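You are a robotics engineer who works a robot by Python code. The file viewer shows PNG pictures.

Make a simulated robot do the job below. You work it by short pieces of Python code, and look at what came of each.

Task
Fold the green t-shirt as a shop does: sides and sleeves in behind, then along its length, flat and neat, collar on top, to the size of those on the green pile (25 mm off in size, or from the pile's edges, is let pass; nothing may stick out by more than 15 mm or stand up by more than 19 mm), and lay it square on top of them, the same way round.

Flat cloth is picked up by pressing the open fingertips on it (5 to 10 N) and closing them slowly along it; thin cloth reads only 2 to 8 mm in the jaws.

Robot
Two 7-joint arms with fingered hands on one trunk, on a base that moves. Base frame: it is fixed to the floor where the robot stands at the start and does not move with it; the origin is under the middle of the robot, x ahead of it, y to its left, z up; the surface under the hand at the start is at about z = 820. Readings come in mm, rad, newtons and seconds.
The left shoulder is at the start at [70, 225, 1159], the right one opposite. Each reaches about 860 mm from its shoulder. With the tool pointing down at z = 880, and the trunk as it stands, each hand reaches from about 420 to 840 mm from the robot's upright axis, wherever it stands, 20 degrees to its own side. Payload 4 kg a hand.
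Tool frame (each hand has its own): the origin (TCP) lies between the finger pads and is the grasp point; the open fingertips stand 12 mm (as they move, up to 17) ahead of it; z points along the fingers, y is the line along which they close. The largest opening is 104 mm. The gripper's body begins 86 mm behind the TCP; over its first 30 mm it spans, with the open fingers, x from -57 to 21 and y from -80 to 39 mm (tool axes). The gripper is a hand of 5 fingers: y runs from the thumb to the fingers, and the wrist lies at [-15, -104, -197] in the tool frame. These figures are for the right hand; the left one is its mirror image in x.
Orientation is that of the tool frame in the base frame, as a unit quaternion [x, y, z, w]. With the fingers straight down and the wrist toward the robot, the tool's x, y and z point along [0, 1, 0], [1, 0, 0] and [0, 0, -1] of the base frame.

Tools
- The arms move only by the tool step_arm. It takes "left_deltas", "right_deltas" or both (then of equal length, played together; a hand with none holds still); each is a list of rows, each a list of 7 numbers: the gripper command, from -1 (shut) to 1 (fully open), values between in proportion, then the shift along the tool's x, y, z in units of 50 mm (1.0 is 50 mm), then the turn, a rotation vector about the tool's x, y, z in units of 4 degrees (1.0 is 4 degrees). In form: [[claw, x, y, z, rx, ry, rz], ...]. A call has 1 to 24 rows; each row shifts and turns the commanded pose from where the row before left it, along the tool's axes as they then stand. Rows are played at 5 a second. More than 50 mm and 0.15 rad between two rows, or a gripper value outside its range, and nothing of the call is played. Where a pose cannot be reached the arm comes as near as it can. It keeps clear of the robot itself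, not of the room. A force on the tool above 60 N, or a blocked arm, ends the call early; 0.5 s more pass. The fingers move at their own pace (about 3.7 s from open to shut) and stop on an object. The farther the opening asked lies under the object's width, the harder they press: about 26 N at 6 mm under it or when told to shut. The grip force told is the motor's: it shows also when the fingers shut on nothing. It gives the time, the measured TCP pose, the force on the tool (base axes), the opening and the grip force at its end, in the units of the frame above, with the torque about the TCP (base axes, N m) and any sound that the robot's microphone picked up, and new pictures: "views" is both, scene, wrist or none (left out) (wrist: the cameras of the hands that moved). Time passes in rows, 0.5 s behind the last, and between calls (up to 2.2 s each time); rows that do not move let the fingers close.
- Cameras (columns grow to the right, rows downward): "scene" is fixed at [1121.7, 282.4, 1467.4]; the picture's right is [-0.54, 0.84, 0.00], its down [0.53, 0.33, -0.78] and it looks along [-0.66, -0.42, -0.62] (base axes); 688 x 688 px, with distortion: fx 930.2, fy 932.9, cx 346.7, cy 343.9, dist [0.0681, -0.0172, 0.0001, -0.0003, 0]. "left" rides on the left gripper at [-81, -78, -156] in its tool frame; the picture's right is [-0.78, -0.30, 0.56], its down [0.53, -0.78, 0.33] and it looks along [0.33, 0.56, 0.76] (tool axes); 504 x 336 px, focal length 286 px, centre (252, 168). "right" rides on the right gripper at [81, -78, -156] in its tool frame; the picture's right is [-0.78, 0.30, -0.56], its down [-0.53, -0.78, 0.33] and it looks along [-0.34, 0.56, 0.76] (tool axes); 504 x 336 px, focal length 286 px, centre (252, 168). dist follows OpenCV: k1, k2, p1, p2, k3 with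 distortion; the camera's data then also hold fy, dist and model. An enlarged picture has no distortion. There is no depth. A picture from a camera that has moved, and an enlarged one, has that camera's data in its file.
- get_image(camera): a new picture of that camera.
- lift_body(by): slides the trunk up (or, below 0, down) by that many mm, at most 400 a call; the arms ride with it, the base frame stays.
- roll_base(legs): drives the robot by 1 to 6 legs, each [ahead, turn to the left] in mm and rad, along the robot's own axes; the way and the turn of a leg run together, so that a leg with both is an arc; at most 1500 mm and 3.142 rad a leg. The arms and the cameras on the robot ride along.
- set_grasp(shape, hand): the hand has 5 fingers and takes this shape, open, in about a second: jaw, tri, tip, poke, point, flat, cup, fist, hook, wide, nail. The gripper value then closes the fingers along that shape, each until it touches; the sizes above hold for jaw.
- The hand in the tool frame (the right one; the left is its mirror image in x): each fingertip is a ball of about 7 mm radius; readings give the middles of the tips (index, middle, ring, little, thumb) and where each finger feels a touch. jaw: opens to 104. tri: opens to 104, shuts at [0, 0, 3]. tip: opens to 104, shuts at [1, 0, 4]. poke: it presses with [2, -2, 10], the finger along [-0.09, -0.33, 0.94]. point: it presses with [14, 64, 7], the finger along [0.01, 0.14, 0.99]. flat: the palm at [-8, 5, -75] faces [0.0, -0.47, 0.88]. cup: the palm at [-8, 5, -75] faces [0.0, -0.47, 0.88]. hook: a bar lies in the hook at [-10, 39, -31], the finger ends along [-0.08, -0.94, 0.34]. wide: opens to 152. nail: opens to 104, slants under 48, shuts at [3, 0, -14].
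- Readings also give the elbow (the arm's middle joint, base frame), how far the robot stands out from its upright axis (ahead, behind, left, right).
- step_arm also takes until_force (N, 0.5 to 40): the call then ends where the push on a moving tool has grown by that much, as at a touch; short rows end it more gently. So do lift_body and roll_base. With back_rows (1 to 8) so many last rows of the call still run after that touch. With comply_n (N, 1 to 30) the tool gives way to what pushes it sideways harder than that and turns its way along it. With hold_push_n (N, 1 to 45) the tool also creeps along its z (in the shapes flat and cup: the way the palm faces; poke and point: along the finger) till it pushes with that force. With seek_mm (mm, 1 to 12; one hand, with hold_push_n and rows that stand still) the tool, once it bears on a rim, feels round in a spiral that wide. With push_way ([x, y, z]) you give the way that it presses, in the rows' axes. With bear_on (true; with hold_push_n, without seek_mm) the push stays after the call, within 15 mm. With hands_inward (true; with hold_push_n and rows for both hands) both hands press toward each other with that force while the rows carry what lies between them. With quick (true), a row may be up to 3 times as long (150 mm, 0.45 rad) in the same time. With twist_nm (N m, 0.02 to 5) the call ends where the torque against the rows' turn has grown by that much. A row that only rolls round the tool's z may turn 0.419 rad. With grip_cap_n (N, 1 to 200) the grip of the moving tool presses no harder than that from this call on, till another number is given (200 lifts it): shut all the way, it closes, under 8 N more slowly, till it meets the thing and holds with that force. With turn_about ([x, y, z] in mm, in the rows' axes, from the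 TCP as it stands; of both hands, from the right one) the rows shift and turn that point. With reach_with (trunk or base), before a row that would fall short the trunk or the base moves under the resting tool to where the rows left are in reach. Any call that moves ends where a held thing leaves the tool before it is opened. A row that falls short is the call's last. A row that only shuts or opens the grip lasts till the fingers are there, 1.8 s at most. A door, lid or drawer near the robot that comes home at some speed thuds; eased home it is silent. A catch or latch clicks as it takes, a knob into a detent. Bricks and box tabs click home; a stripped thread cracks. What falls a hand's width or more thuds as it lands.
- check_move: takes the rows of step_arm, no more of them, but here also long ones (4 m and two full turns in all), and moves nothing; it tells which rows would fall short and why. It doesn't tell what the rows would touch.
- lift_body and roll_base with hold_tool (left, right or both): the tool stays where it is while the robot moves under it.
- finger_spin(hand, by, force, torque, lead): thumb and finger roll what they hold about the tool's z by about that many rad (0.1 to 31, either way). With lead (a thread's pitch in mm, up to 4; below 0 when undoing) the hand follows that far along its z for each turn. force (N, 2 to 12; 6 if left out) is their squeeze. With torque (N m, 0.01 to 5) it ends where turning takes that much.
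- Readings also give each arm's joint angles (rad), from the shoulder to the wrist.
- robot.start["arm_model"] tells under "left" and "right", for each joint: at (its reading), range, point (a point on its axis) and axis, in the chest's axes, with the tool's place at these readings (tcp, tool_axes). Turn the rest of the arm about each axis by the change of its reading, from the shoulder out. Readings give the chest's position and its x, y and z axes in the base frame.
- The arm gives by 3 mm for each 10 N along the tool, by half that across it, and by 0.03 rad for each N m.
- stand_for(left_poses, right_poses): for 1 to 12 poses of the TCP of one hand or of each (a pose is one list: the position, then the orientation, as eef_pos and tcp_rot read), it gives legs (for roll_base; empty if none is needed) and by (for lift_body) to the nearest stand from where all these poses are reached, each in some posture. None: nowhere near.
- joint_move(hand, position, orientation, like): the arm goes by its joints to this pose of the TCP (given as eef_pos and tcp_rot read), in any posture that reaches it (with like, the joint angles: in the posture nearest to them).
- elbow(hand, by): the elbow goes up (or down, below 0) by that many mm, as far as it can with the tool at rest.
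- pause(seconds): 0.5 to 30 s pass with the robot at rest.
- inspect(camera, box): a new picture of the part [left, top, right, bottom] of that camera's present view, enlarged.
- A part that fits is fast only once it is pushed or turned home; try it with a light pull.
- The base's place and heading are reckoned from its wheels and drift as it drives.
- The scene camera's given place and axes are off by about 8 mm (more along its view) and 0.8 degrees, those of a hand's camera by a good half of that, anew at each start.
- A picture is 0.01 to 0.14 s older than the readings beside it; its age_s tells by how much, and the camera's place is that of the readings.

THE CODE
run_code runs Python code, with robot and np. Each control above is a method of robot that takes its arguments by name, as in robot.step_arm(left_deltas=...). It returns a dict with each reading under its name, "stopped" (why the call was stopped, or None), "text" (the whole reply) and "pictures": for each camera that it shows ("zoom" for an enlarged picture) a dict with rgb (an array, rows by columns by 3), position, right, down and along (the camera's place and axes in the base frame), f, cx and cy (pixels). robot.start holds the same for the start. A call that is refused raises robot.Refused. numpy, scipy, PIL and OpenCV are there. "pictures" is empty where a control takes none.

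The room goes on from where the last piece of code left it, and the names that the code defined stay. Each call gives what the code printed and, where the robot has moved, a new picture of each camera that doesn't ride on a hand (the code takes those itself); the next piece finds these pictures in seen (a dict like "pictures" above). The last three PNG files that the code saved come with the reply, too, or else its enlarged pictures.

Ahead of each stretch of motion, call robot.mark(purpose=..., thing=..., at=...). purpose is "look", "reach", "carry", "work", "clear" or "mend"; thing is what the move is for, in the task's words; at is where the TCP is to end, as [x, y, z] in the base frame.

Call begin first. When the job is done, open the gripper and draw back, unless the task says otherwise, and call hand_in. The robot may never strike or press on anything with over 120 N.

Request:
begin()

```text
The code runs in /workdir/runs/start0.
time_s: 0.0
left_eef_pos: [547.6, 269.3, 1112.9]
left_tcp_rot: [0.707, 0.707, -0.001, 0.001]
left_wrist_force: [0.0, 0.0, 0.0]
left_wrist_torque: [0.0, 0.0, 0.0]
left_opening: 103.7
left_gripper_force: 0.1
left_shape: jaw
left_fingertips: [[-5.9, 57.9, 2.4], [10.8, 58.6, 3.9], [27.9, 59.6, -0.1], [42.7, 57.4, -18.4], [0.1, -58.9, 2.3]]
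left_joint angles: [1.422, 0.948, -0.878, 1.894, 1.162, -1.703, 0.763]
left_elbow: [275.0, 484.0, 1141.0]
right_eef_pos: [463.3, -211.4, 1108.9]
right_tcp_rot: [0.707, 0.707, 0.001, -0.001]
right_wrist_force: [0.0, 0.0, 0.0]
right_wrist_torque: [0.0, 0.0, 0.0]
right_opening: 103.7
right_gripper_force: 0.1
right_shape: jaw
right_fingertips: [[6.4, 57.5, 3.0], [-10.1, 59.1, 3.7], [-28.7, 59.4, -0.1], [-43.5, 56.9, -18.7], [-0.1, -58.7, 1.1]]
right_joint angles: [1.649, 1.005, -1.114, 2.21, 1.314, -1.714, 1.117]
right_elbow: [261.0, -494.0, 1183.0]
trunk travel left (down, up): [-654.0, 286.0]
robot x, y, heading: [-0.6, 1.3, 0.001]
stands out: [620.0, 270.0, 560.0, 570.0]
chest position: [0.2, -0.1, 1159.0]
chest axes: [[1.0, 0.0, -0.0001], [0.0, 1.0, 0.0], [0.0001, 0.0, 1.0]]
at 0 s; pictures: scene
```

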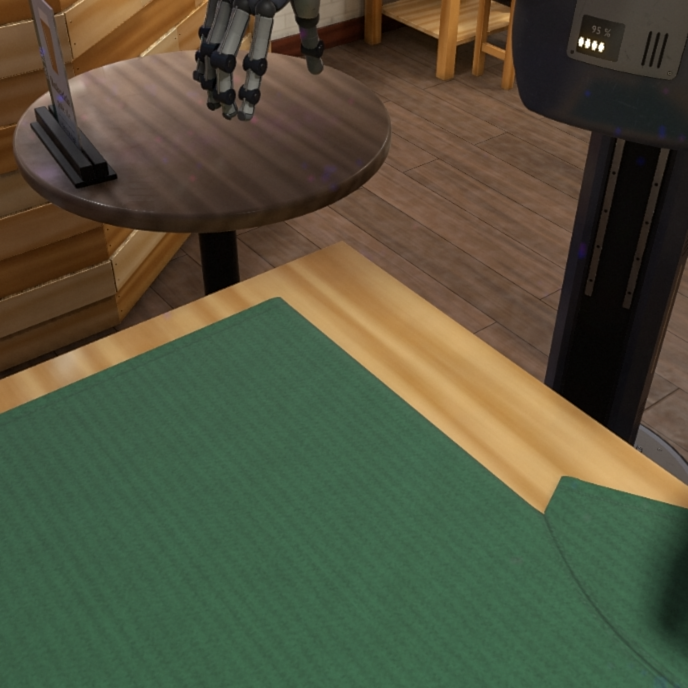

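```python
from PIL import Image
import cv2, json
print(robot.start.keys())
print(robot.start['arm_model'])
P={}
for c in ['left','right','scene']:
    r=robot.get_image(camera=c)
    p=r['pictures'][c]; P[c]=p
    print(c,{k:v for k,v in p.items() if k!='rgb'})
    Image.fromarray(p['rgb']).resize((p['rgb'].shape[1]*2,p['rgb'].shape[0]*2),Image.LANCZOS).save(c+'.png')
```

```text
dict_keys(['stopped', 'text', 'time_s', 'left_eef_pos', 'left_tcp_rot', 'left_wrist_force', 'left_wrist_torque', 'left_opening', 'left_gripper_force', 'left_shape', 'left_fingertips', 'left_joint angles', 'left_elbow', 'right_eef_pos', 'right_tcp_rot', 'right_wrist_force', 'right_wrist_torque', 'right_opening', 'right_gripper_force', 'right_shape', 'right_fingertips', 'right_joint angles', 'right_elbow', 'trunk travel left (down, up)', 'robot x, y, heading', 'stands out', 'chest position', 'chest axes', 'pictures', 'arm_model'])
{'left': {'at': [1.42262, 0.94771, -0.87808, 1.89368, 1.16204, -1.70396, 0.76271], 'range': [[-1.15192, 2.96706], [-0.40143, 2.56563], [-2.56563, 2.56563], [0.03491, 2.51327], [-2.86234, 2.86234], [-2.00713, 2.00713], [-3.00197, 3.00197]], 'point': [[69.8, 155.0, 0.1], [69.8, 225.0, 0.1], [127.0, 305.4, -8.4], [274.5, 484.0, -17.5], [338.8, 428.7, 37.7], [442.7, 284.7, 151.3], [475.8, 284.6, 107.4]], 'axis': [[0.0, -1.0, 0.0], [0.1476, 0.0, 0.9891], [-0.5771, -0.8121, 0.0861], [0.3994, -0.3726, -0.8376], [-0.4925, 0.6835, -0.5388], [-0.5509, -0.7241, -0.415], [-0.6024, 0.0009, 0.7982]], 'slides': [False, False, False, False, False, False, False], 'tcp': [547.3, 269.4, -45.8], 'tool_axes': [[-0.0008, 1.0, -0.0017], [1.0, 0.0008, 0.0008], [0.0008, -0.0017, -1.0]]}, 'right': {'at': [1.64934, 1.00583, -1.11352, 2.20906, 1.31371, -1.71426, 1.11701], 'range': [[-1.15192, 2.96706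], [-0.40143, 2.56563], [-2.56563, 2.56563], [0.03491, 2.51327], [-2.86234, 2.86234], [-2.00713, 2.00713], [-3.00197, 3.00197]], 'point': [[69.8, -155.0, 0.1], [69.8, -225.0, 0.1], [122.7, -308.6, 4.2], [260.3, -494.2, 24.0], [303.4, -413.8, 67.9], [358.4, -226.4, 147.3], [391.5, -226.4, 103.3]], 'axis': [[0.0, -1.0, 0.0], [0.0787, 0.0, -0.9969], [0.5337, -0.8447, 0.0421], [-0.4424, -0.2364, 0.8651], [0.261, 0.889, 0.3763], [0.7173, -0.4395, 0.5407], [0.6021, 0.0003, -0.7984]], 'slides': [False, False, False, False, False, False, False], 'tcp': [462.9, -211.3, -49.9], 'tool_axes': [[0.0007, 1.0, 0.001], [1.0, -0.0007, 0.0003], [0.0003, 0.001, -1.0]]}}
left {'position': array([ 470.6,  188.7, 1269.8]), 'right': array([-0.2955, -0.7768, -0.5561]), 'down': array([-0.7765,  0.5343, -0.334 ]), 'along': array([ 0.5566,  0.3332, -0.7611]), 'f': 286.1, 'cx': 252.0, 'cy': 168.0, 'age_s': 0.028}
right {'position': array([ 386.3, -130.5, 1265.3]), 'right': array([ 0.2947, -0.7772,  0.5559]), 'down': array([-0.7774, -0.5333, -0.3336]), 'along': array([ 0.5557, -0.3339, -0.7614]), 'f': 286.1, 'cx': 252.0, 'cy': 168.0, 'age_s': 0.041}
scene {'position': array([1121.7,  282.4, 1467.4]), 'right': array([-0.5354,  0.8446,  0.    ]), 'down': array([ 0.5268,  0.3339, -0.7816]), 'along': array([-0.6602, -0.4185, -0.6237]), 'f': 930.2, 'cx': 346.7, 'cy': 343.9, 'fy': 932.9, 'dist': array([ 0.0681, -0.0172,  0.0001, -0.0003,  0.    ]), 'model': 'radial', 'age_s': 0.069}
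at 0 s; pictures: left.png, right.png, scene.png
```

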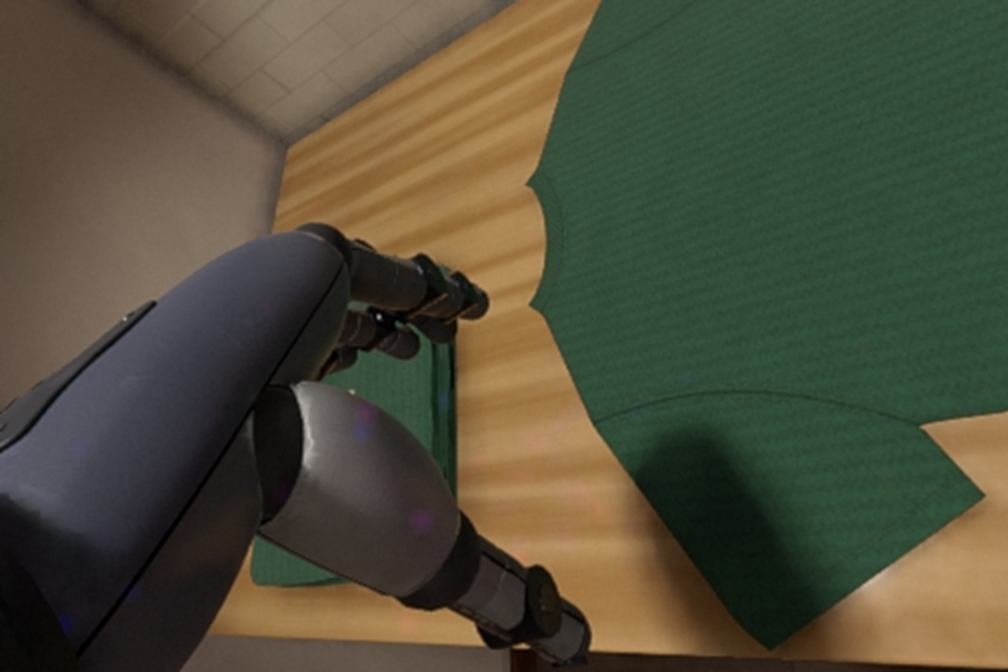

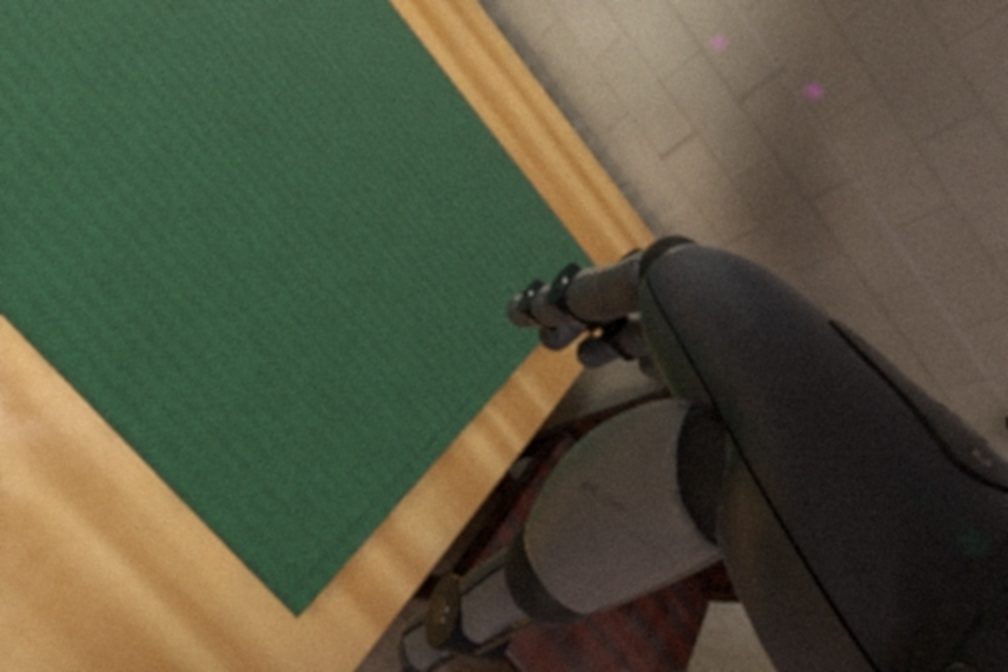

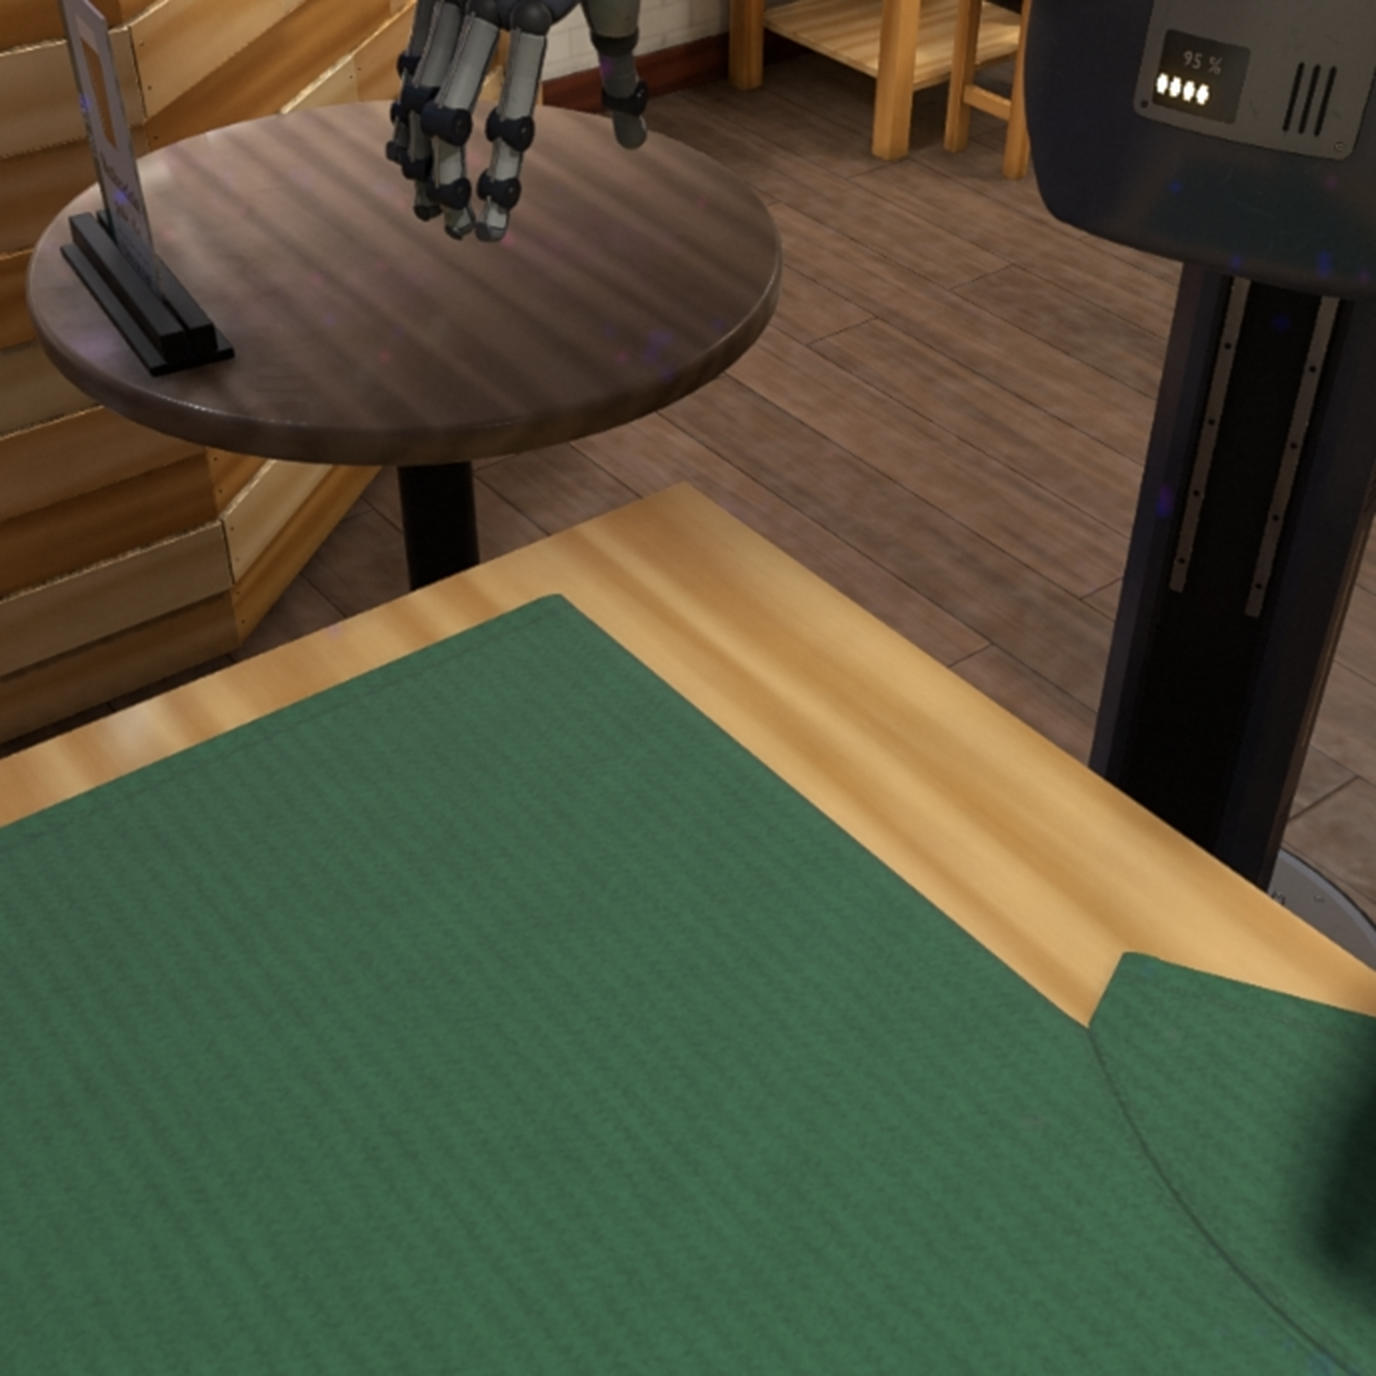

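```python
from scipy.spatial.transform import Rotation as R
def proj(p,X):
    X=np.asarray(X,float); d=X-p['position']
    z=d@p['along']; x=d@p['right']/z; y=d@p['down']/z
    if 'dist' in p and p['dist'] is not None:
        k1,k2,p1,p2,k3=p['dist']; r2=x*x+y*y
        f=1+k1*r2+k2*r2**2+k3*r2**3
        x,y=x*f+2*p1*x*y+p2*(r2+2*x*x), y*f+p1*(r2+2*y*y)+2*p2*x*y
        z=np.where(r2>1.0,-1,z)
    return p['cx']+p['f']*x, p['cy']+p.get('fy',p['f'])*y, z
def ray(p,u,v):
    x=(u-p['cx'])/p['f']; y=(v-p['cy'])/p.get('fy',p['f'])
    if 'dist' in p and p['dist'] is not None:
        K=np.eye(3); x,y=cv2.undistortPoints(np.array([[[x,y]]],float),K,np.array(p['dist']))[0,0]
    d=p['along']+x*p['right']+y*p['down']; return d/np.linalg.norm(d)
def bp(p,u,v,z=820):
    d=ray(p,u,v); return p['position']+d*(z-p['position'][2])/d[2]
def ortho(p,z=820,xr=(250,1350),yr=(-500,1000),s=1.0):
    # picture: up = +x, left = +y
    xs=np.arange(xr[1],xr[0],-1/s); ys=np.arange(yr[1],yr[0],-1/s)
    Y,X=np.meshgrid(ys,xs); W=np.stack([X,Y,np.full_like(X,z)],-1)
    u,v,d=proj(p,W)
    h,w=p['rgb'].shape[:2]
    ok=(d>0)&(u>=0)&(u<w)&(v>=0)&(v<h)
    im=cv2.remap(p['rgb'],(u-0.5).astype(np.float32),(v-0.5).astype(np.float32),cv2.INTER_CUBIC)
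    im[~ok]=0
    return im,ok
def grid(im,xr=(250,1350),yr=(-500,1000),s=1.0,step=100):
    im=im.copy(); ov=im.copy()
    for x in range(int(np.ceil(xr[0]/step))*step,xr[1]+1,step):
        r=int(round((xr[1]-x)*s)); cv2.line(ov,(0,r),(im.shape[1],r),(255,255,255),1); cv2.putText(im,str(x),(2,r-2),0,0.45,(255,255,0),1)
    for y in range(int(np.ceil(yr[0]/step))*step,yr[1]+1,step):
        c=int(round((yr[1]-y)*s)); cv2.line(ov,(c,0),(c,im.shape[0]),(255,255,255),1); cv2.putText(im,str(y),(c+2,12),0,0.45,(255,255,0),1)
    m=(ov==255).all(-1); im[m]=(0.7*im[m]+0.3*255).astype(np.uint8)
    return im
def osave(p,name,z=820,xr=(250,1350),yr=(-500,1000),s=1.0,step=100,gain=1.0):
    im,ok=ortho(p,z,xr,yr,s); im=np.clip(im*gain,0,255).astype(np.uint8); Image.fromarray(grid(im,xr,yr,s,step)).save(name)
for c in P: osave(P[c],'o_'+c+'.png')
```

```text
at 0 s; pictures: o_left.png, o_right.png, o_scene.png
```

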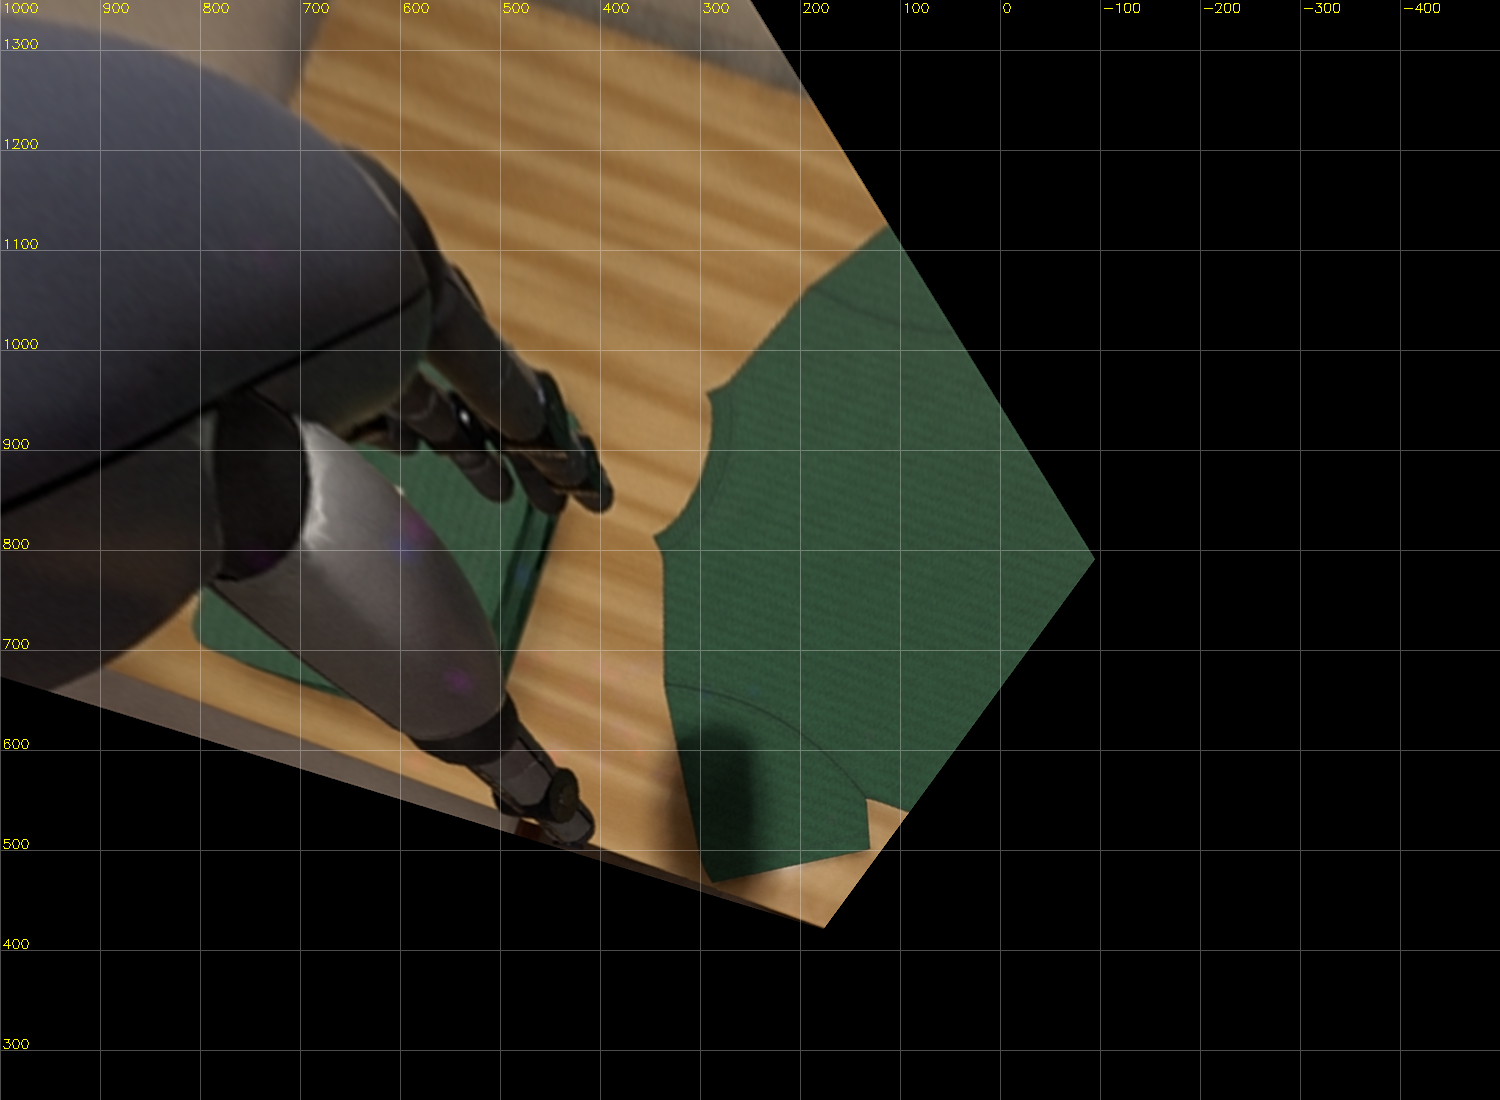

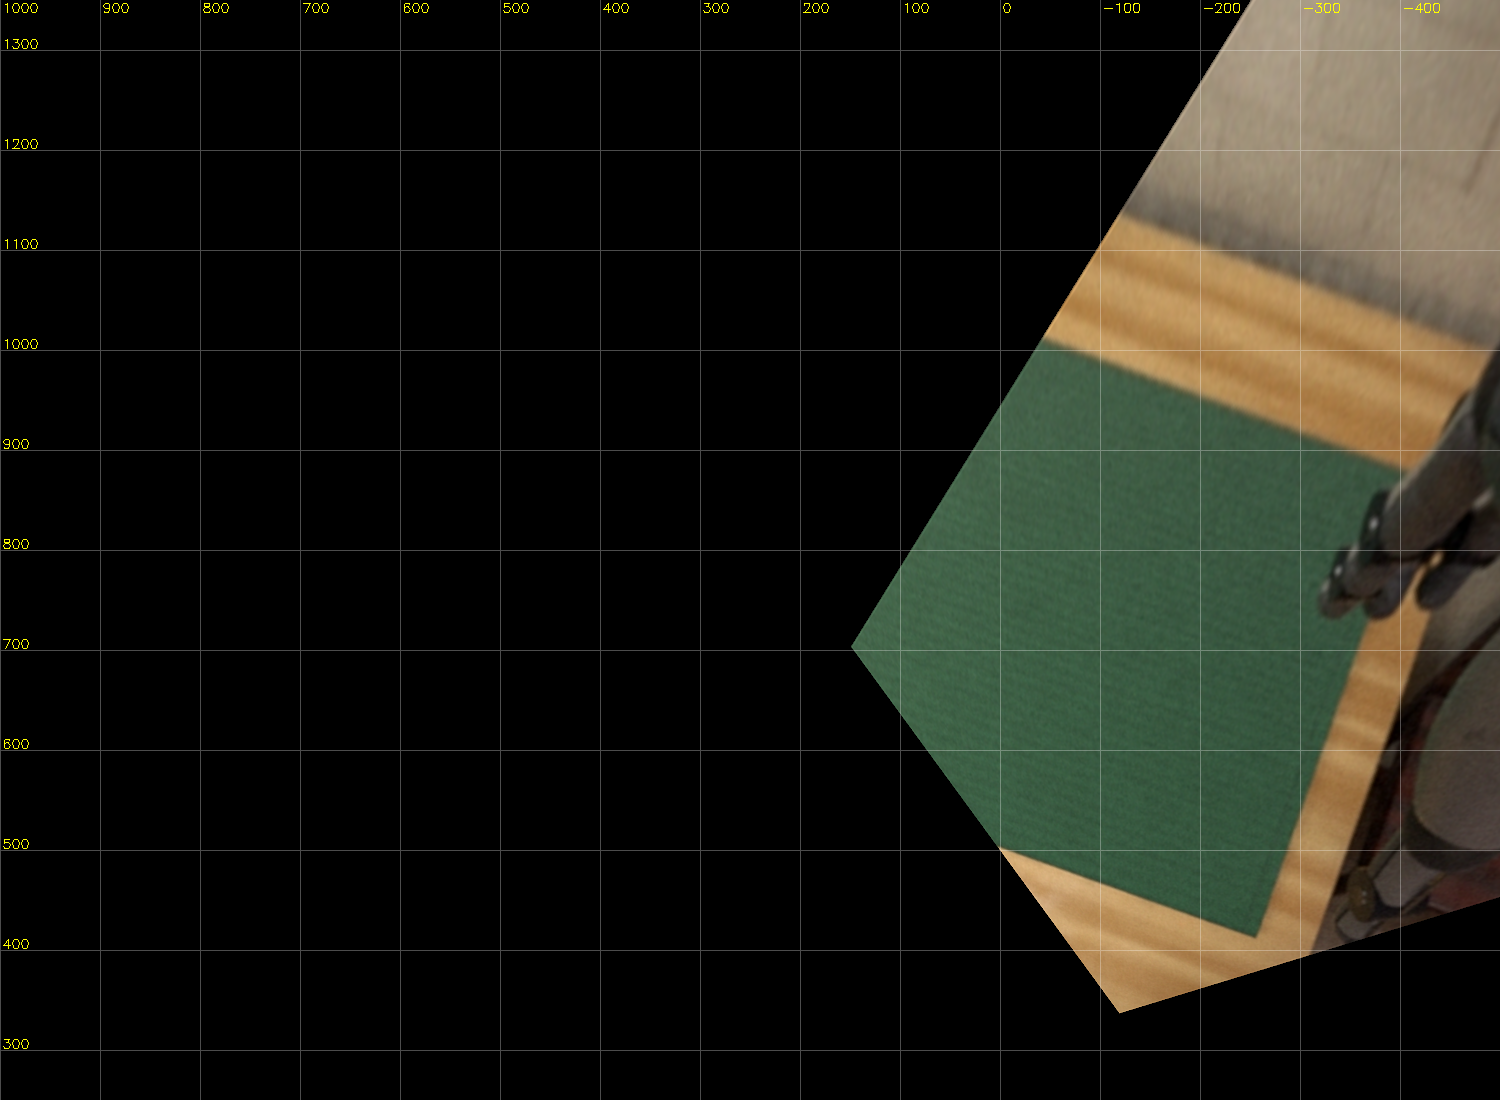

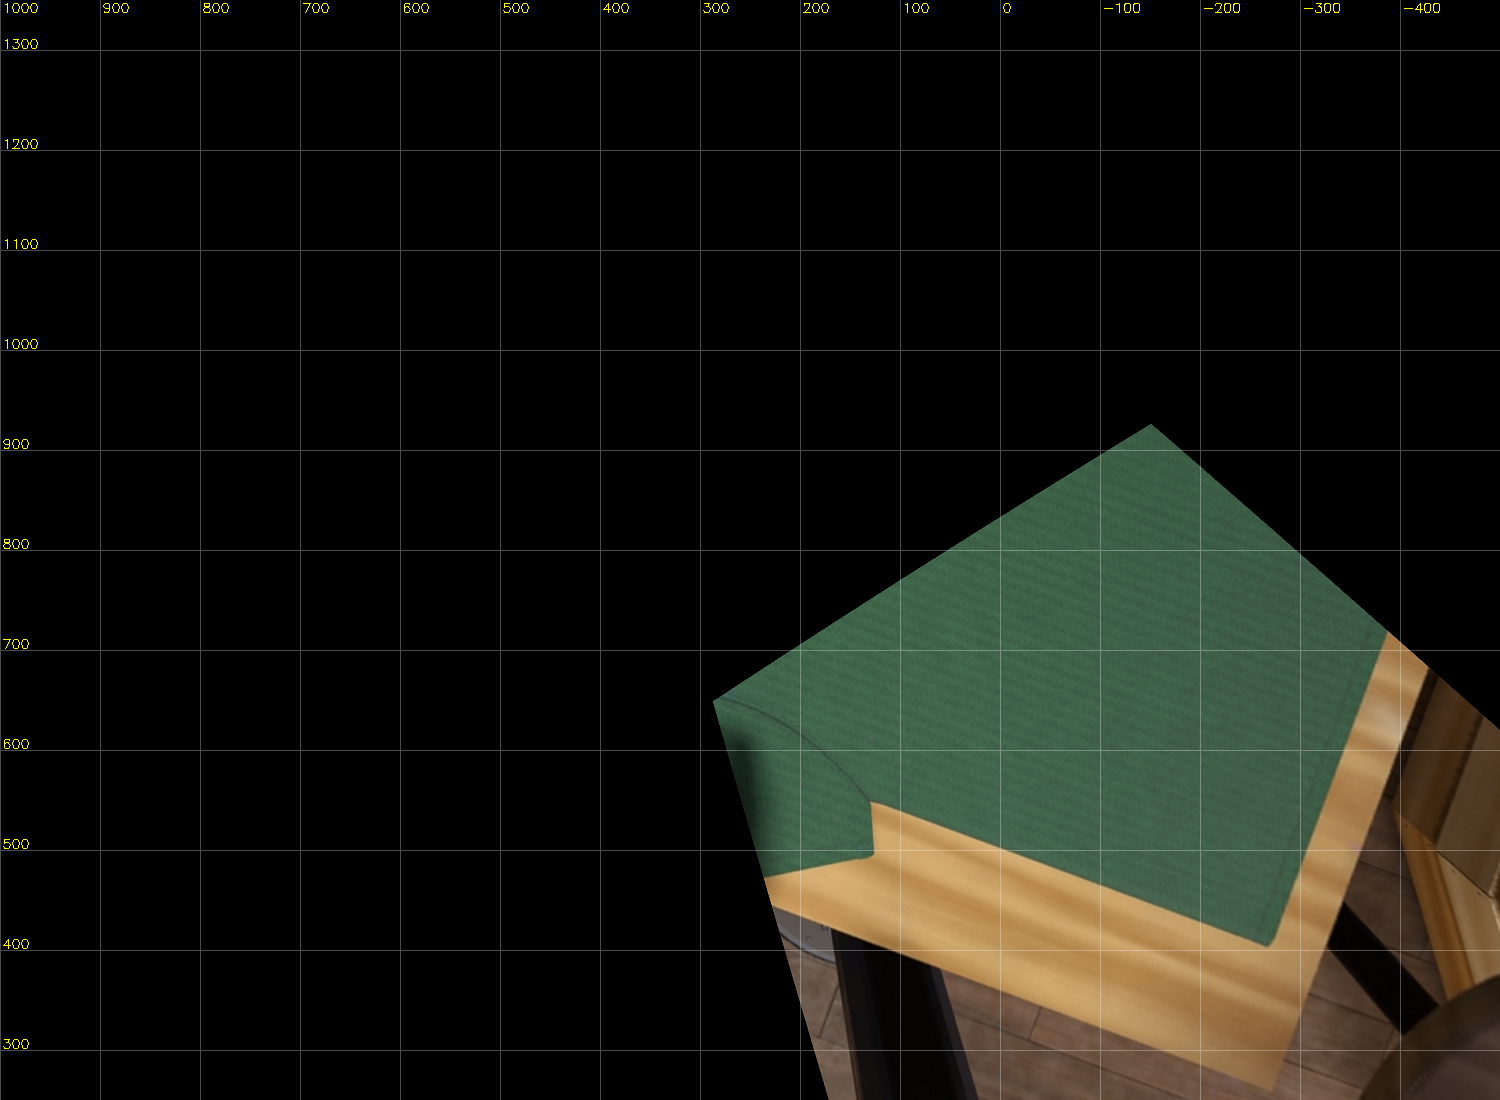

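```python
TH=np.radians(-20.0)
RT=R.from_euler('z',TH).as_matrix()   # table->base
def T2B(p): return RT@np.asarray(p,float)
def B2T(p): return RT.T@np.asarray(p,float)
def tp(p):
    q=dict(p)
    for k in ['position','right','down','along']: q[k]=RT.T@p[k]
    return q
def mosaic(ps,name,z=820,xr=(250,1200),yr=(-300,1100),s=1.0,step=100):
    acc=None
    for p in ps:
        im,ok=ortho(tp(p),z,xr,yr,s)
        if acc is None: acc=im.astype(float); n=ok.astype(float)
        else: acc+=im; n+=ok
    im=(acc/np.maximum(n,1)[...,None]).astype(np.uint8)
    Image.fromarray(grid(im,xr,yr,s,step)).save(name)
mosaic([P['left'],P['right'],P['scene']],'m.png')
r=robot.inspect(camera='left',box=[110,130,290,310]); z=r['pictures']['zoom']; print({k:v for k,v in z.items() if k!='rgb'},z['rgb'].shape)
Image.fromarray(z['rgb']).save('z1.png')
r=robot.inspect(camera='left',box=[230,60,340,170]); z2=r['pictures']['zoom']
Image.fromarray(z2['rgb']).save('z2.png')
```

```text
{'position': array([ 470.6,  188.7, 1269.8]), 'right': array([-0.2955, -0.7768, -0.5561]), 'down': array([-0.7765,  0.5343, -0.334 ]), 'along': array([ 0.5566,  0.3332, -0.7611]), 'f': 534.0, 'cx': 349.1, 'cy': 70.9, 'age_s': 0.028} (336, 504, 3)
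at 0 s; pictures: m.png, z1.png, z2.png
```

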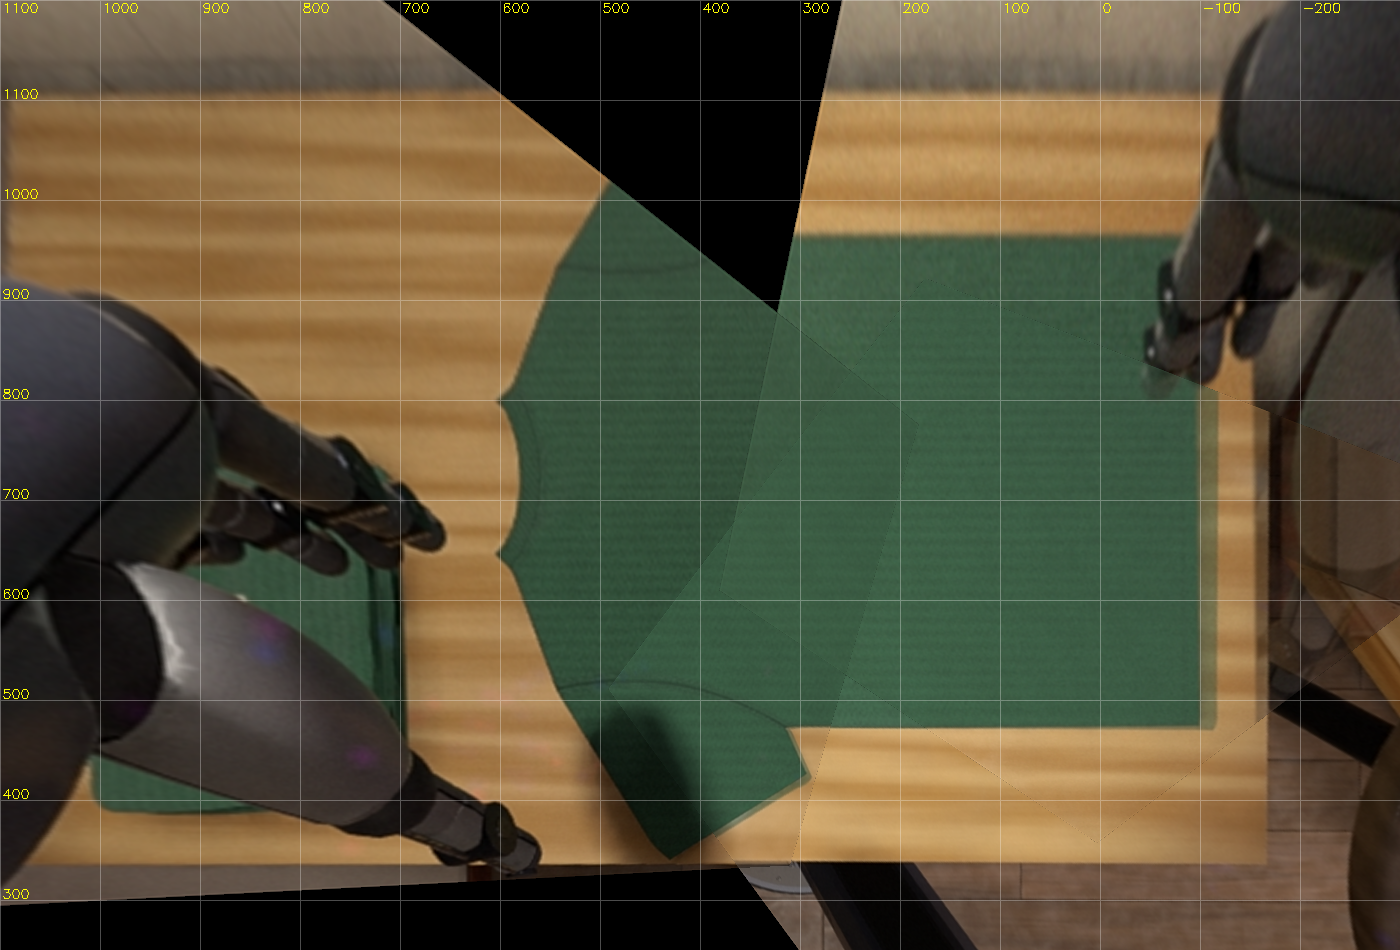

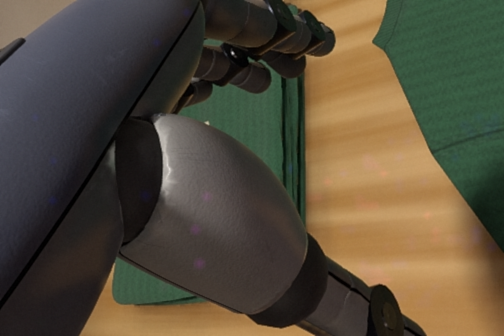

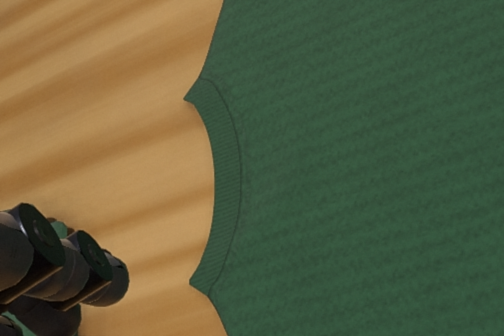

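```python
r=robot.inspect(camera='scene',box=[488,250,688,520]); Image.fromarray(r['pictures']['zoom']['rgb']).save('z1.png')
r=robot.inspect(camera='left',box=[60,230,400,336]); Image.fromarray(r['pictures']['zoom']['rgb']).resize((1008,672)).save('z2.png')
r=robot.inspect(camera='right',box=[170,180,420,336]); Image.fromarray(np.clip(r['pictures']['zoom']['rgb']*2.0,0,255).astype(np.uint8)).resize((1008,672)).save('z3.png')
R0=np.array([[0,1,0],[1,0,0],[0,0,-1.]]).T
def ori(yaw=0,pitch=0,roll=0):
    # table frame; yaw about up, pitch>0: fingers lean away from the wrist side (ahead)
    return R.from_euler('z',yaw,degrees=True).as_matrix()@R.from_euler('y',-pitch,degrees=True).as_matrix()@R.from_euler('x',roll,degrees=True).as_matrix()@R0
def poseB(p,M): return list(map(float,T2B(p)))+list(map(float,R.from_matrix(RT@M).as_quat()))
for aL in [900,950,1000,1050,1100]:
    try:
        r=robot.stand_for(left_poses=[poseB([aL,480,830],ori())],right_poses=[poseB([940,-60,830],ori())])
        print(aL,r['text'])
    except Exception as e: print(aL,e)
for z in [720,750,780]:
    print(z,[np.round(B2T(bp(P['scene'],u,v,z))) for u,v in [(390,130),(210,215),(15,140),(200,50),(330,195)]])
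print('base',[np.round(B2T(bp(P['scene'],640,427,z))) for z in [100,200,300]])
```

```text
900 legs: [[0.0, 0.38], [403.9, 0.0], [0.0, -0.38]]
by: -100.0
950 legs: [[0.0, 0.38], [403.9, 0.0], [0.0, -0.642]]
by: 0.0
1000 legs: [[0.0, 0.321], [474.3, 0.0], [0.0, -0.583]]
by: 0.0
1050 legs: [[0.0, 0.321], [474.3, 0.0], [0.0, -0.583]]
by: -100.0
1100 legs: [[0.0, 0.464], [503.1, 0.0], [0.0, -0.988]]
by: -100.0
720 [array([ -52., -532.,  720.]), array([ 358., -476.,  720.]), array([ 497., -898.,  720.]), array([   27., -1063.,   720.]), array([ 173., -412.,  720.])]
750 [array([ -11., -485.,  750.]), array([ 382., -431.,  750.]), array([ 515., -836.,  750.]), array([  64., -994.,  750.]), array([ 205., -370.,  750.])]
780 [array([  29., -438.,  780.]), array([ 406., -386.,  780.]), array([ 534., -773.,  780.]), array([ 102., -925.,  780.]), array([ 236., -327.,  780.])]
base [array([-407., -109.,  100.]), array([-308.,  -54.,  200.]), array([-208.,    2.,  300.])]
at 0 s; pictures: scene, z1.png, z2.png, z3.png
```

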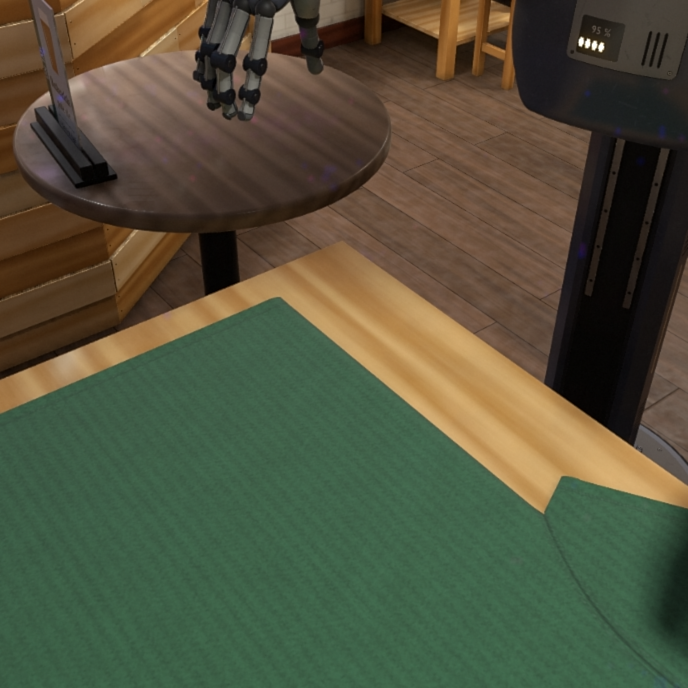

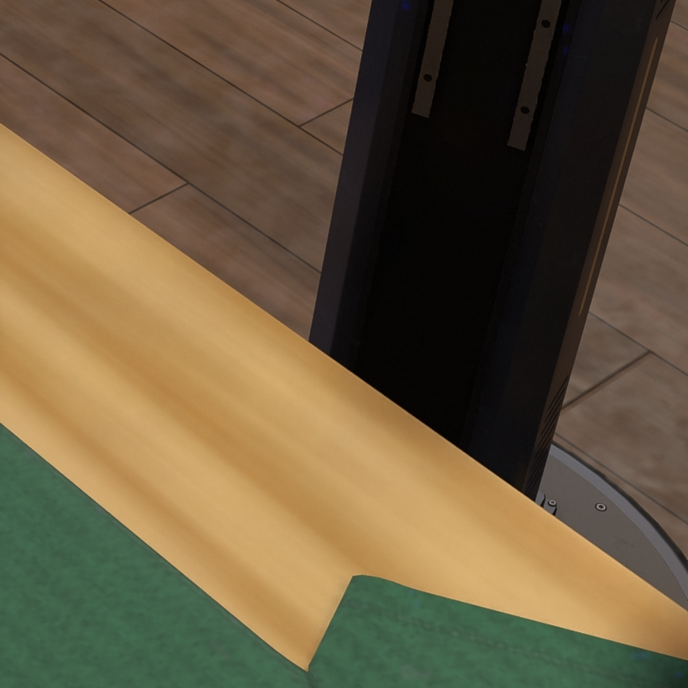

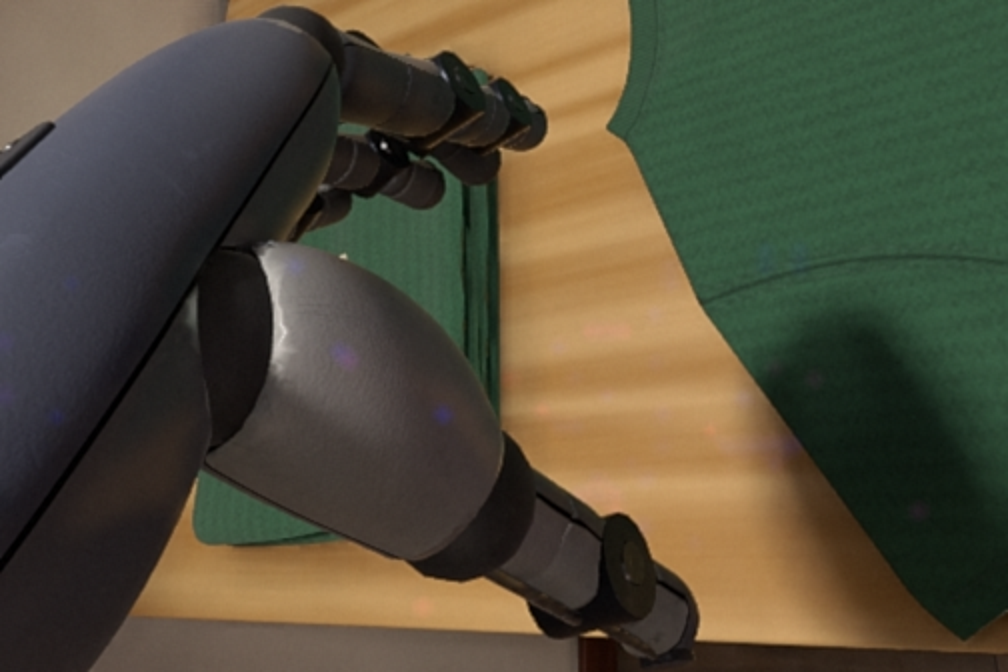

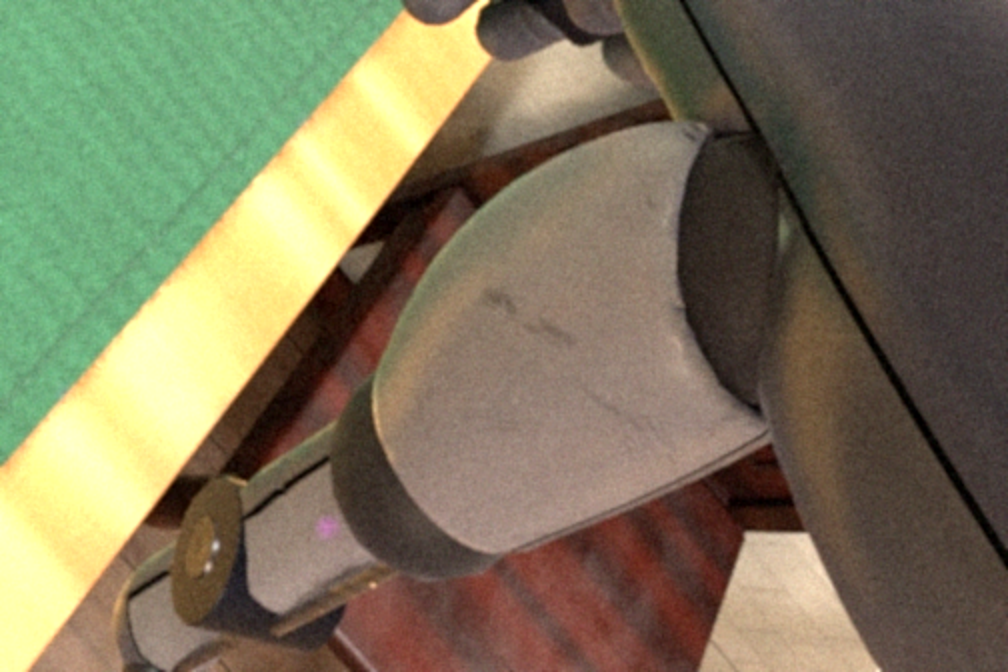

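```python
S=P['scene']
def bpy(p,u,v,y=0):
    d=ray(p,u,v); return p['position']+d*(y-p['position'][1])/d[1]
for n,(u,v) in dict(railL=(589,295),railR=(626,308),railmid=(607.5,301),panel=(622,68),chestbot=(635,140),basering=(640,427)).items():
    print(n,np.round(bpy(S,u,v)))
st=robot.start
Mr=R.from_quat(st['right_tcp_rot']).as_matrix()
for t in st['right_fingertips']:
    X=np.array(st['right_eef_pos'])+Mr@np.array(t); print(np.round(X),np.round(proj(S,X),1))
for n,(u,v) in dict(hem=(279,297),armpit=(545,514),cuff=(563,476),tcorner=(343,241)).items(): print(n,np.round(B2T(bp(S,u,v)),1))
print(robot.check_move(left_deltas=[[1,0,6,5,0,0,0]])['text'])
print(robot.check_move(left_deltas=[[1,0,5,5.6,0,0,0]])['text'])
```

```text
railL [ 46.   0. 708.]
railR [-203.    0.  531.]
railmid [-66.   0. 630.]
panel [ 102.    0. 1053.]
chestbot [-24.   0. 913.]
basering [-651.    0. -105.]
[ 521. -205. 1106.] [245.  120.7 826.1]
[ 522. -221. 1105.] [229.1 117.7 832.5]
[ 523. -240. 1109.] [212.  108.9 837.7]
[ 520. -255. 1127.] [198.7  84.2 834. ]
[ 405. -211. 1108.] [312.3  72.5 904.4]
hem [ 471.4 -113.4  820. ]
armpit [470.2 310.8 820. ]
cuff [422.1 288.9 820. ]
tcorner [ 335.9 -165.   820. ]
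left hand would fall short: row 1 (row 1: the arm is stretched; short by 49.0 mm and 0.0 rad; no clear posture reaches the last pose from here; it does with the base 100.0 mm ahead and 0.0 to the left; with reach_with the robot looks for a place from which the rows are in reach)
left fingertips at the last pose, as now bent (base frame): [[906.0, 263.0, 860.0], [907.0, 280.0, 859.0], [908.0, 297.0, 863.0], [905.0, 312.0, 882.0], [789.0, 269.0, 861.0]]
every row is in reach
left fingertips at the last pose, as now bent (base frame): [[856.0, 263.0, 830.0], [857.0, 280.0, 829.0], [858.0, 297.0, 833.0], [855.0, 312.0, 852.0], [739.0, 269.0, 831.0]]
at 0 s; pictures: scene
```

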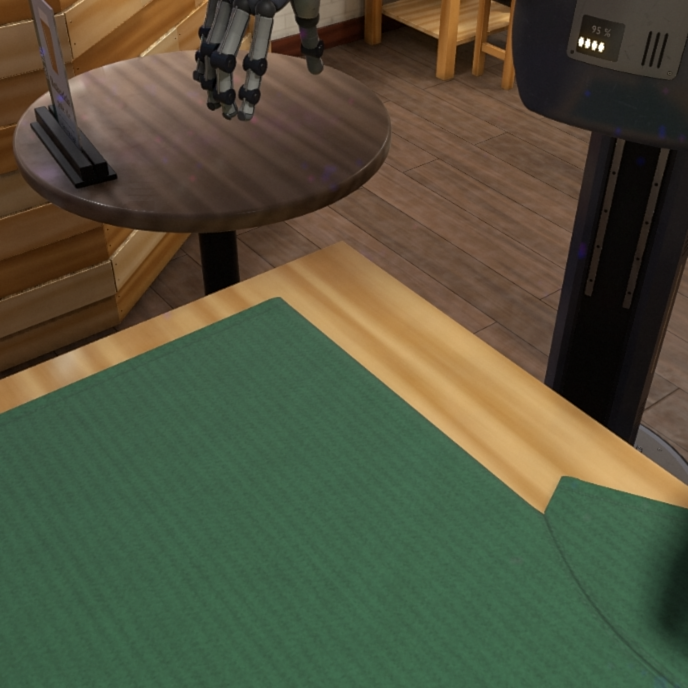

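```python
def stand_end(legs,start=(0,0,0)):
    x,y,h=start
    for d,t in legs:
        if abs(t)<1e-9: x+=d*np.cos(h); y+=d*np.sin(h)
        else:
            x+=d/t*(np.sin(h+t)-np.sin(h)); y+=-d/t*(np.cos(h+t)-np.cos(h)); h+=t
    q=B2T([x,y,0]); return round(q[0]),round(q[1]),round(np.degrees(h-TH),1)
for aL in [1050,1100,1150,1200,1250,1300]:
  for b in [250,800]:
    try:
        r=robot.stand_for(left_poses=[poseB([aL,b+200,1000],ori())],right_poses=[poseB([aL,b-200,1000],ori())])
        print(aL,b,r['text'].replace('\n',' '), stand_end(r['legs']) if r.get('legs') else None)
    except Exception as e: print(aL,e)
```

```text
1050 250 legs: [[0.0, 0.321], [474.3, 0.0], [0.0, -0.583]] by: 0.0 (372, 295, np.float64(5.0))
1050 800 legs: [[0.0, 0.709], [691.5, 0.0], [0.0, -0.97]] by: 0.0 (339, 603, np.float64(5.0))
1100 250 legs: [[0.0, 0.321], [474.3, 0.0], [0.0, -0.583]] by: 0.0 (372, 295, np.float64(5.0))
1100 800 legs: None by: None None
1150 250 legs: None by: None None
1150 800 legs: None by: None None
1200 250 legs: None by: None None
1200 800 legs: None by: None None
1250 250 legs: None by: None None
1250 800 legs: None by: None None
1300 250 legs: None by: None None
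1300 800 legs: None by: None None
at 0 s; pictures: scene
```

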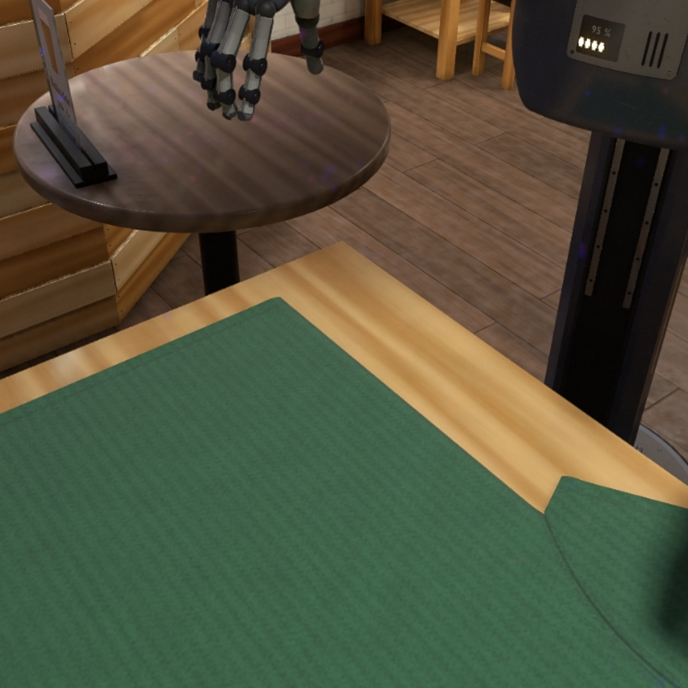

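```python
from scipy.optimize import least_squares
AM=robot.start['arm_model']
def rod(a,t):
    K=np.array([[0,-a[2],a[1]],[a[2],0,-a[0]],[-a[1],a[0],0]]); return np.eye(3)+np.sin(t)*K+(1-np.cos(t))*K@K
AX={h:[np.array(a)/np.linalg.norm(a) for a in AM[h]['axis']] for h in AM}
PT={h:np.array(AM[h]['point']) for h in AM}
def fk(h,q):
    m=AM[h]; Rm=np.eye(3); t=np.zeros(3); pts=[]
    for i in range(7):
        p=PT[h][i]; pts.append(Rm@p+t)
        Ri=rod(AX[h][i],q[i]-m['at'][i]); t=Rm@(p-Ri@p)+t; Rm=Rm@Ri
    return Rm@np.array(m['tcp'])+t, Rm@np.array(m['tool_axes']).T, pts
def ik(h,pT,M,stand,q0=None,w=0.01):
    # stand=(a,b,heading deg,chest z), table frame
    Rz=R.from_euler('z',stand[2],degrees=True).as_matrix()
    p=Rz.T@(np.asarray(pT,float)-np.array([stand[0],stand[1],stand[3]])); Mc=Rz.T@M
    lo,hi=np.array(AM[h]['range']).T
    q0=np.array(AM[h]['at']) if q0 is None else np.array(q0)
    def f(q):
        x,Rm,_=fk(h,q); return np.r_[(x-p)/10,R.from_matrix(Rm@Mc.T).as_rotvec()*20,w*(q-q0)]
    s=least_squares(f,np.clip(q0,lo+.06,hi-.06),bounds=(lo+.05,hi-.05),max_nfev=60)
    e=f(s.x); el=Rz@fk(h,s.x)[2][3]+np.array([stand[0],stand[1],stand[3]])
    return s.x,np.linalg.norm(e[:3])*10,np.degrees(np.linalg.norm(e[3:6])/20),el
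print([np.round(np.linalg.norm(PT['left'][i]-PT['left'][j])) for i,j in [(1,3),(3,5)]])
for cz in [1100,1250,1400]:
  for pit in [-45,-30,0,30,50]:
    ok=[]
    for d in range(100,1000,50):
        q,e,er,el=ik('left',[d,225,835],ori(0,pit),(0,0,0,cz))
        if e<2 and er<1: ok.append(d)
    print(cz,pit,ok)
```

```text
[np.float64(331.0), np.float64(311.0)]
1100 -45 [250, 300, 350, 400, 450, 500, 550, 600]
1100 -30 [350, 400, 450, 500, 550, 600, 650, 700]
1100 0 [450, 500, 550, 600, 650, 700, 750, 800]
1100 30 [500, 550, 600, 650, 700, 750, 800, 850]
1100 50 [100, 150, 450, 500, 550, 600, 650, 700, 750, 800, 850]
1250 -45 [150, 200, 250, 300, 350, 400, 450, 500, 550, 600]
1250 -30 [250, 300, 350, 400, 450, 500, 550, 600, 650]
1250 0 [300, 350, 400, 450, 500, 550, 600, 650, 700, 750]
1250 30 [100, 150, 200, 250, 300, 350, 400, 450, 500, 550, 600, 650, 700, 750, 800]
1250 50 [100, 150, 200, 250, 300, 350, 400, 450, 500, 550, 600, 650, 700, 750, 800]
1400 -45 [100, 150, 200, 250, 300, 350, 400, 450, 500]
1400 -30 [100, 150, 200, 250, 300, 350, 400, 450, 500, 550, 600]
1400 0 [100, 150, 200, 250, 300, 350, 400, 450, 500, 550, 600, 650, 700]
1400 30 [100, 150, 200, 250, 300, 350, 400, 450, 500, 550, 600, 650, 700]
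1400 50 [100, 150, 200, 250, 300, 350, 400, 450, 500, 550, 600, 650]
at 0 s; pictures: none, as the robot has not moved
```

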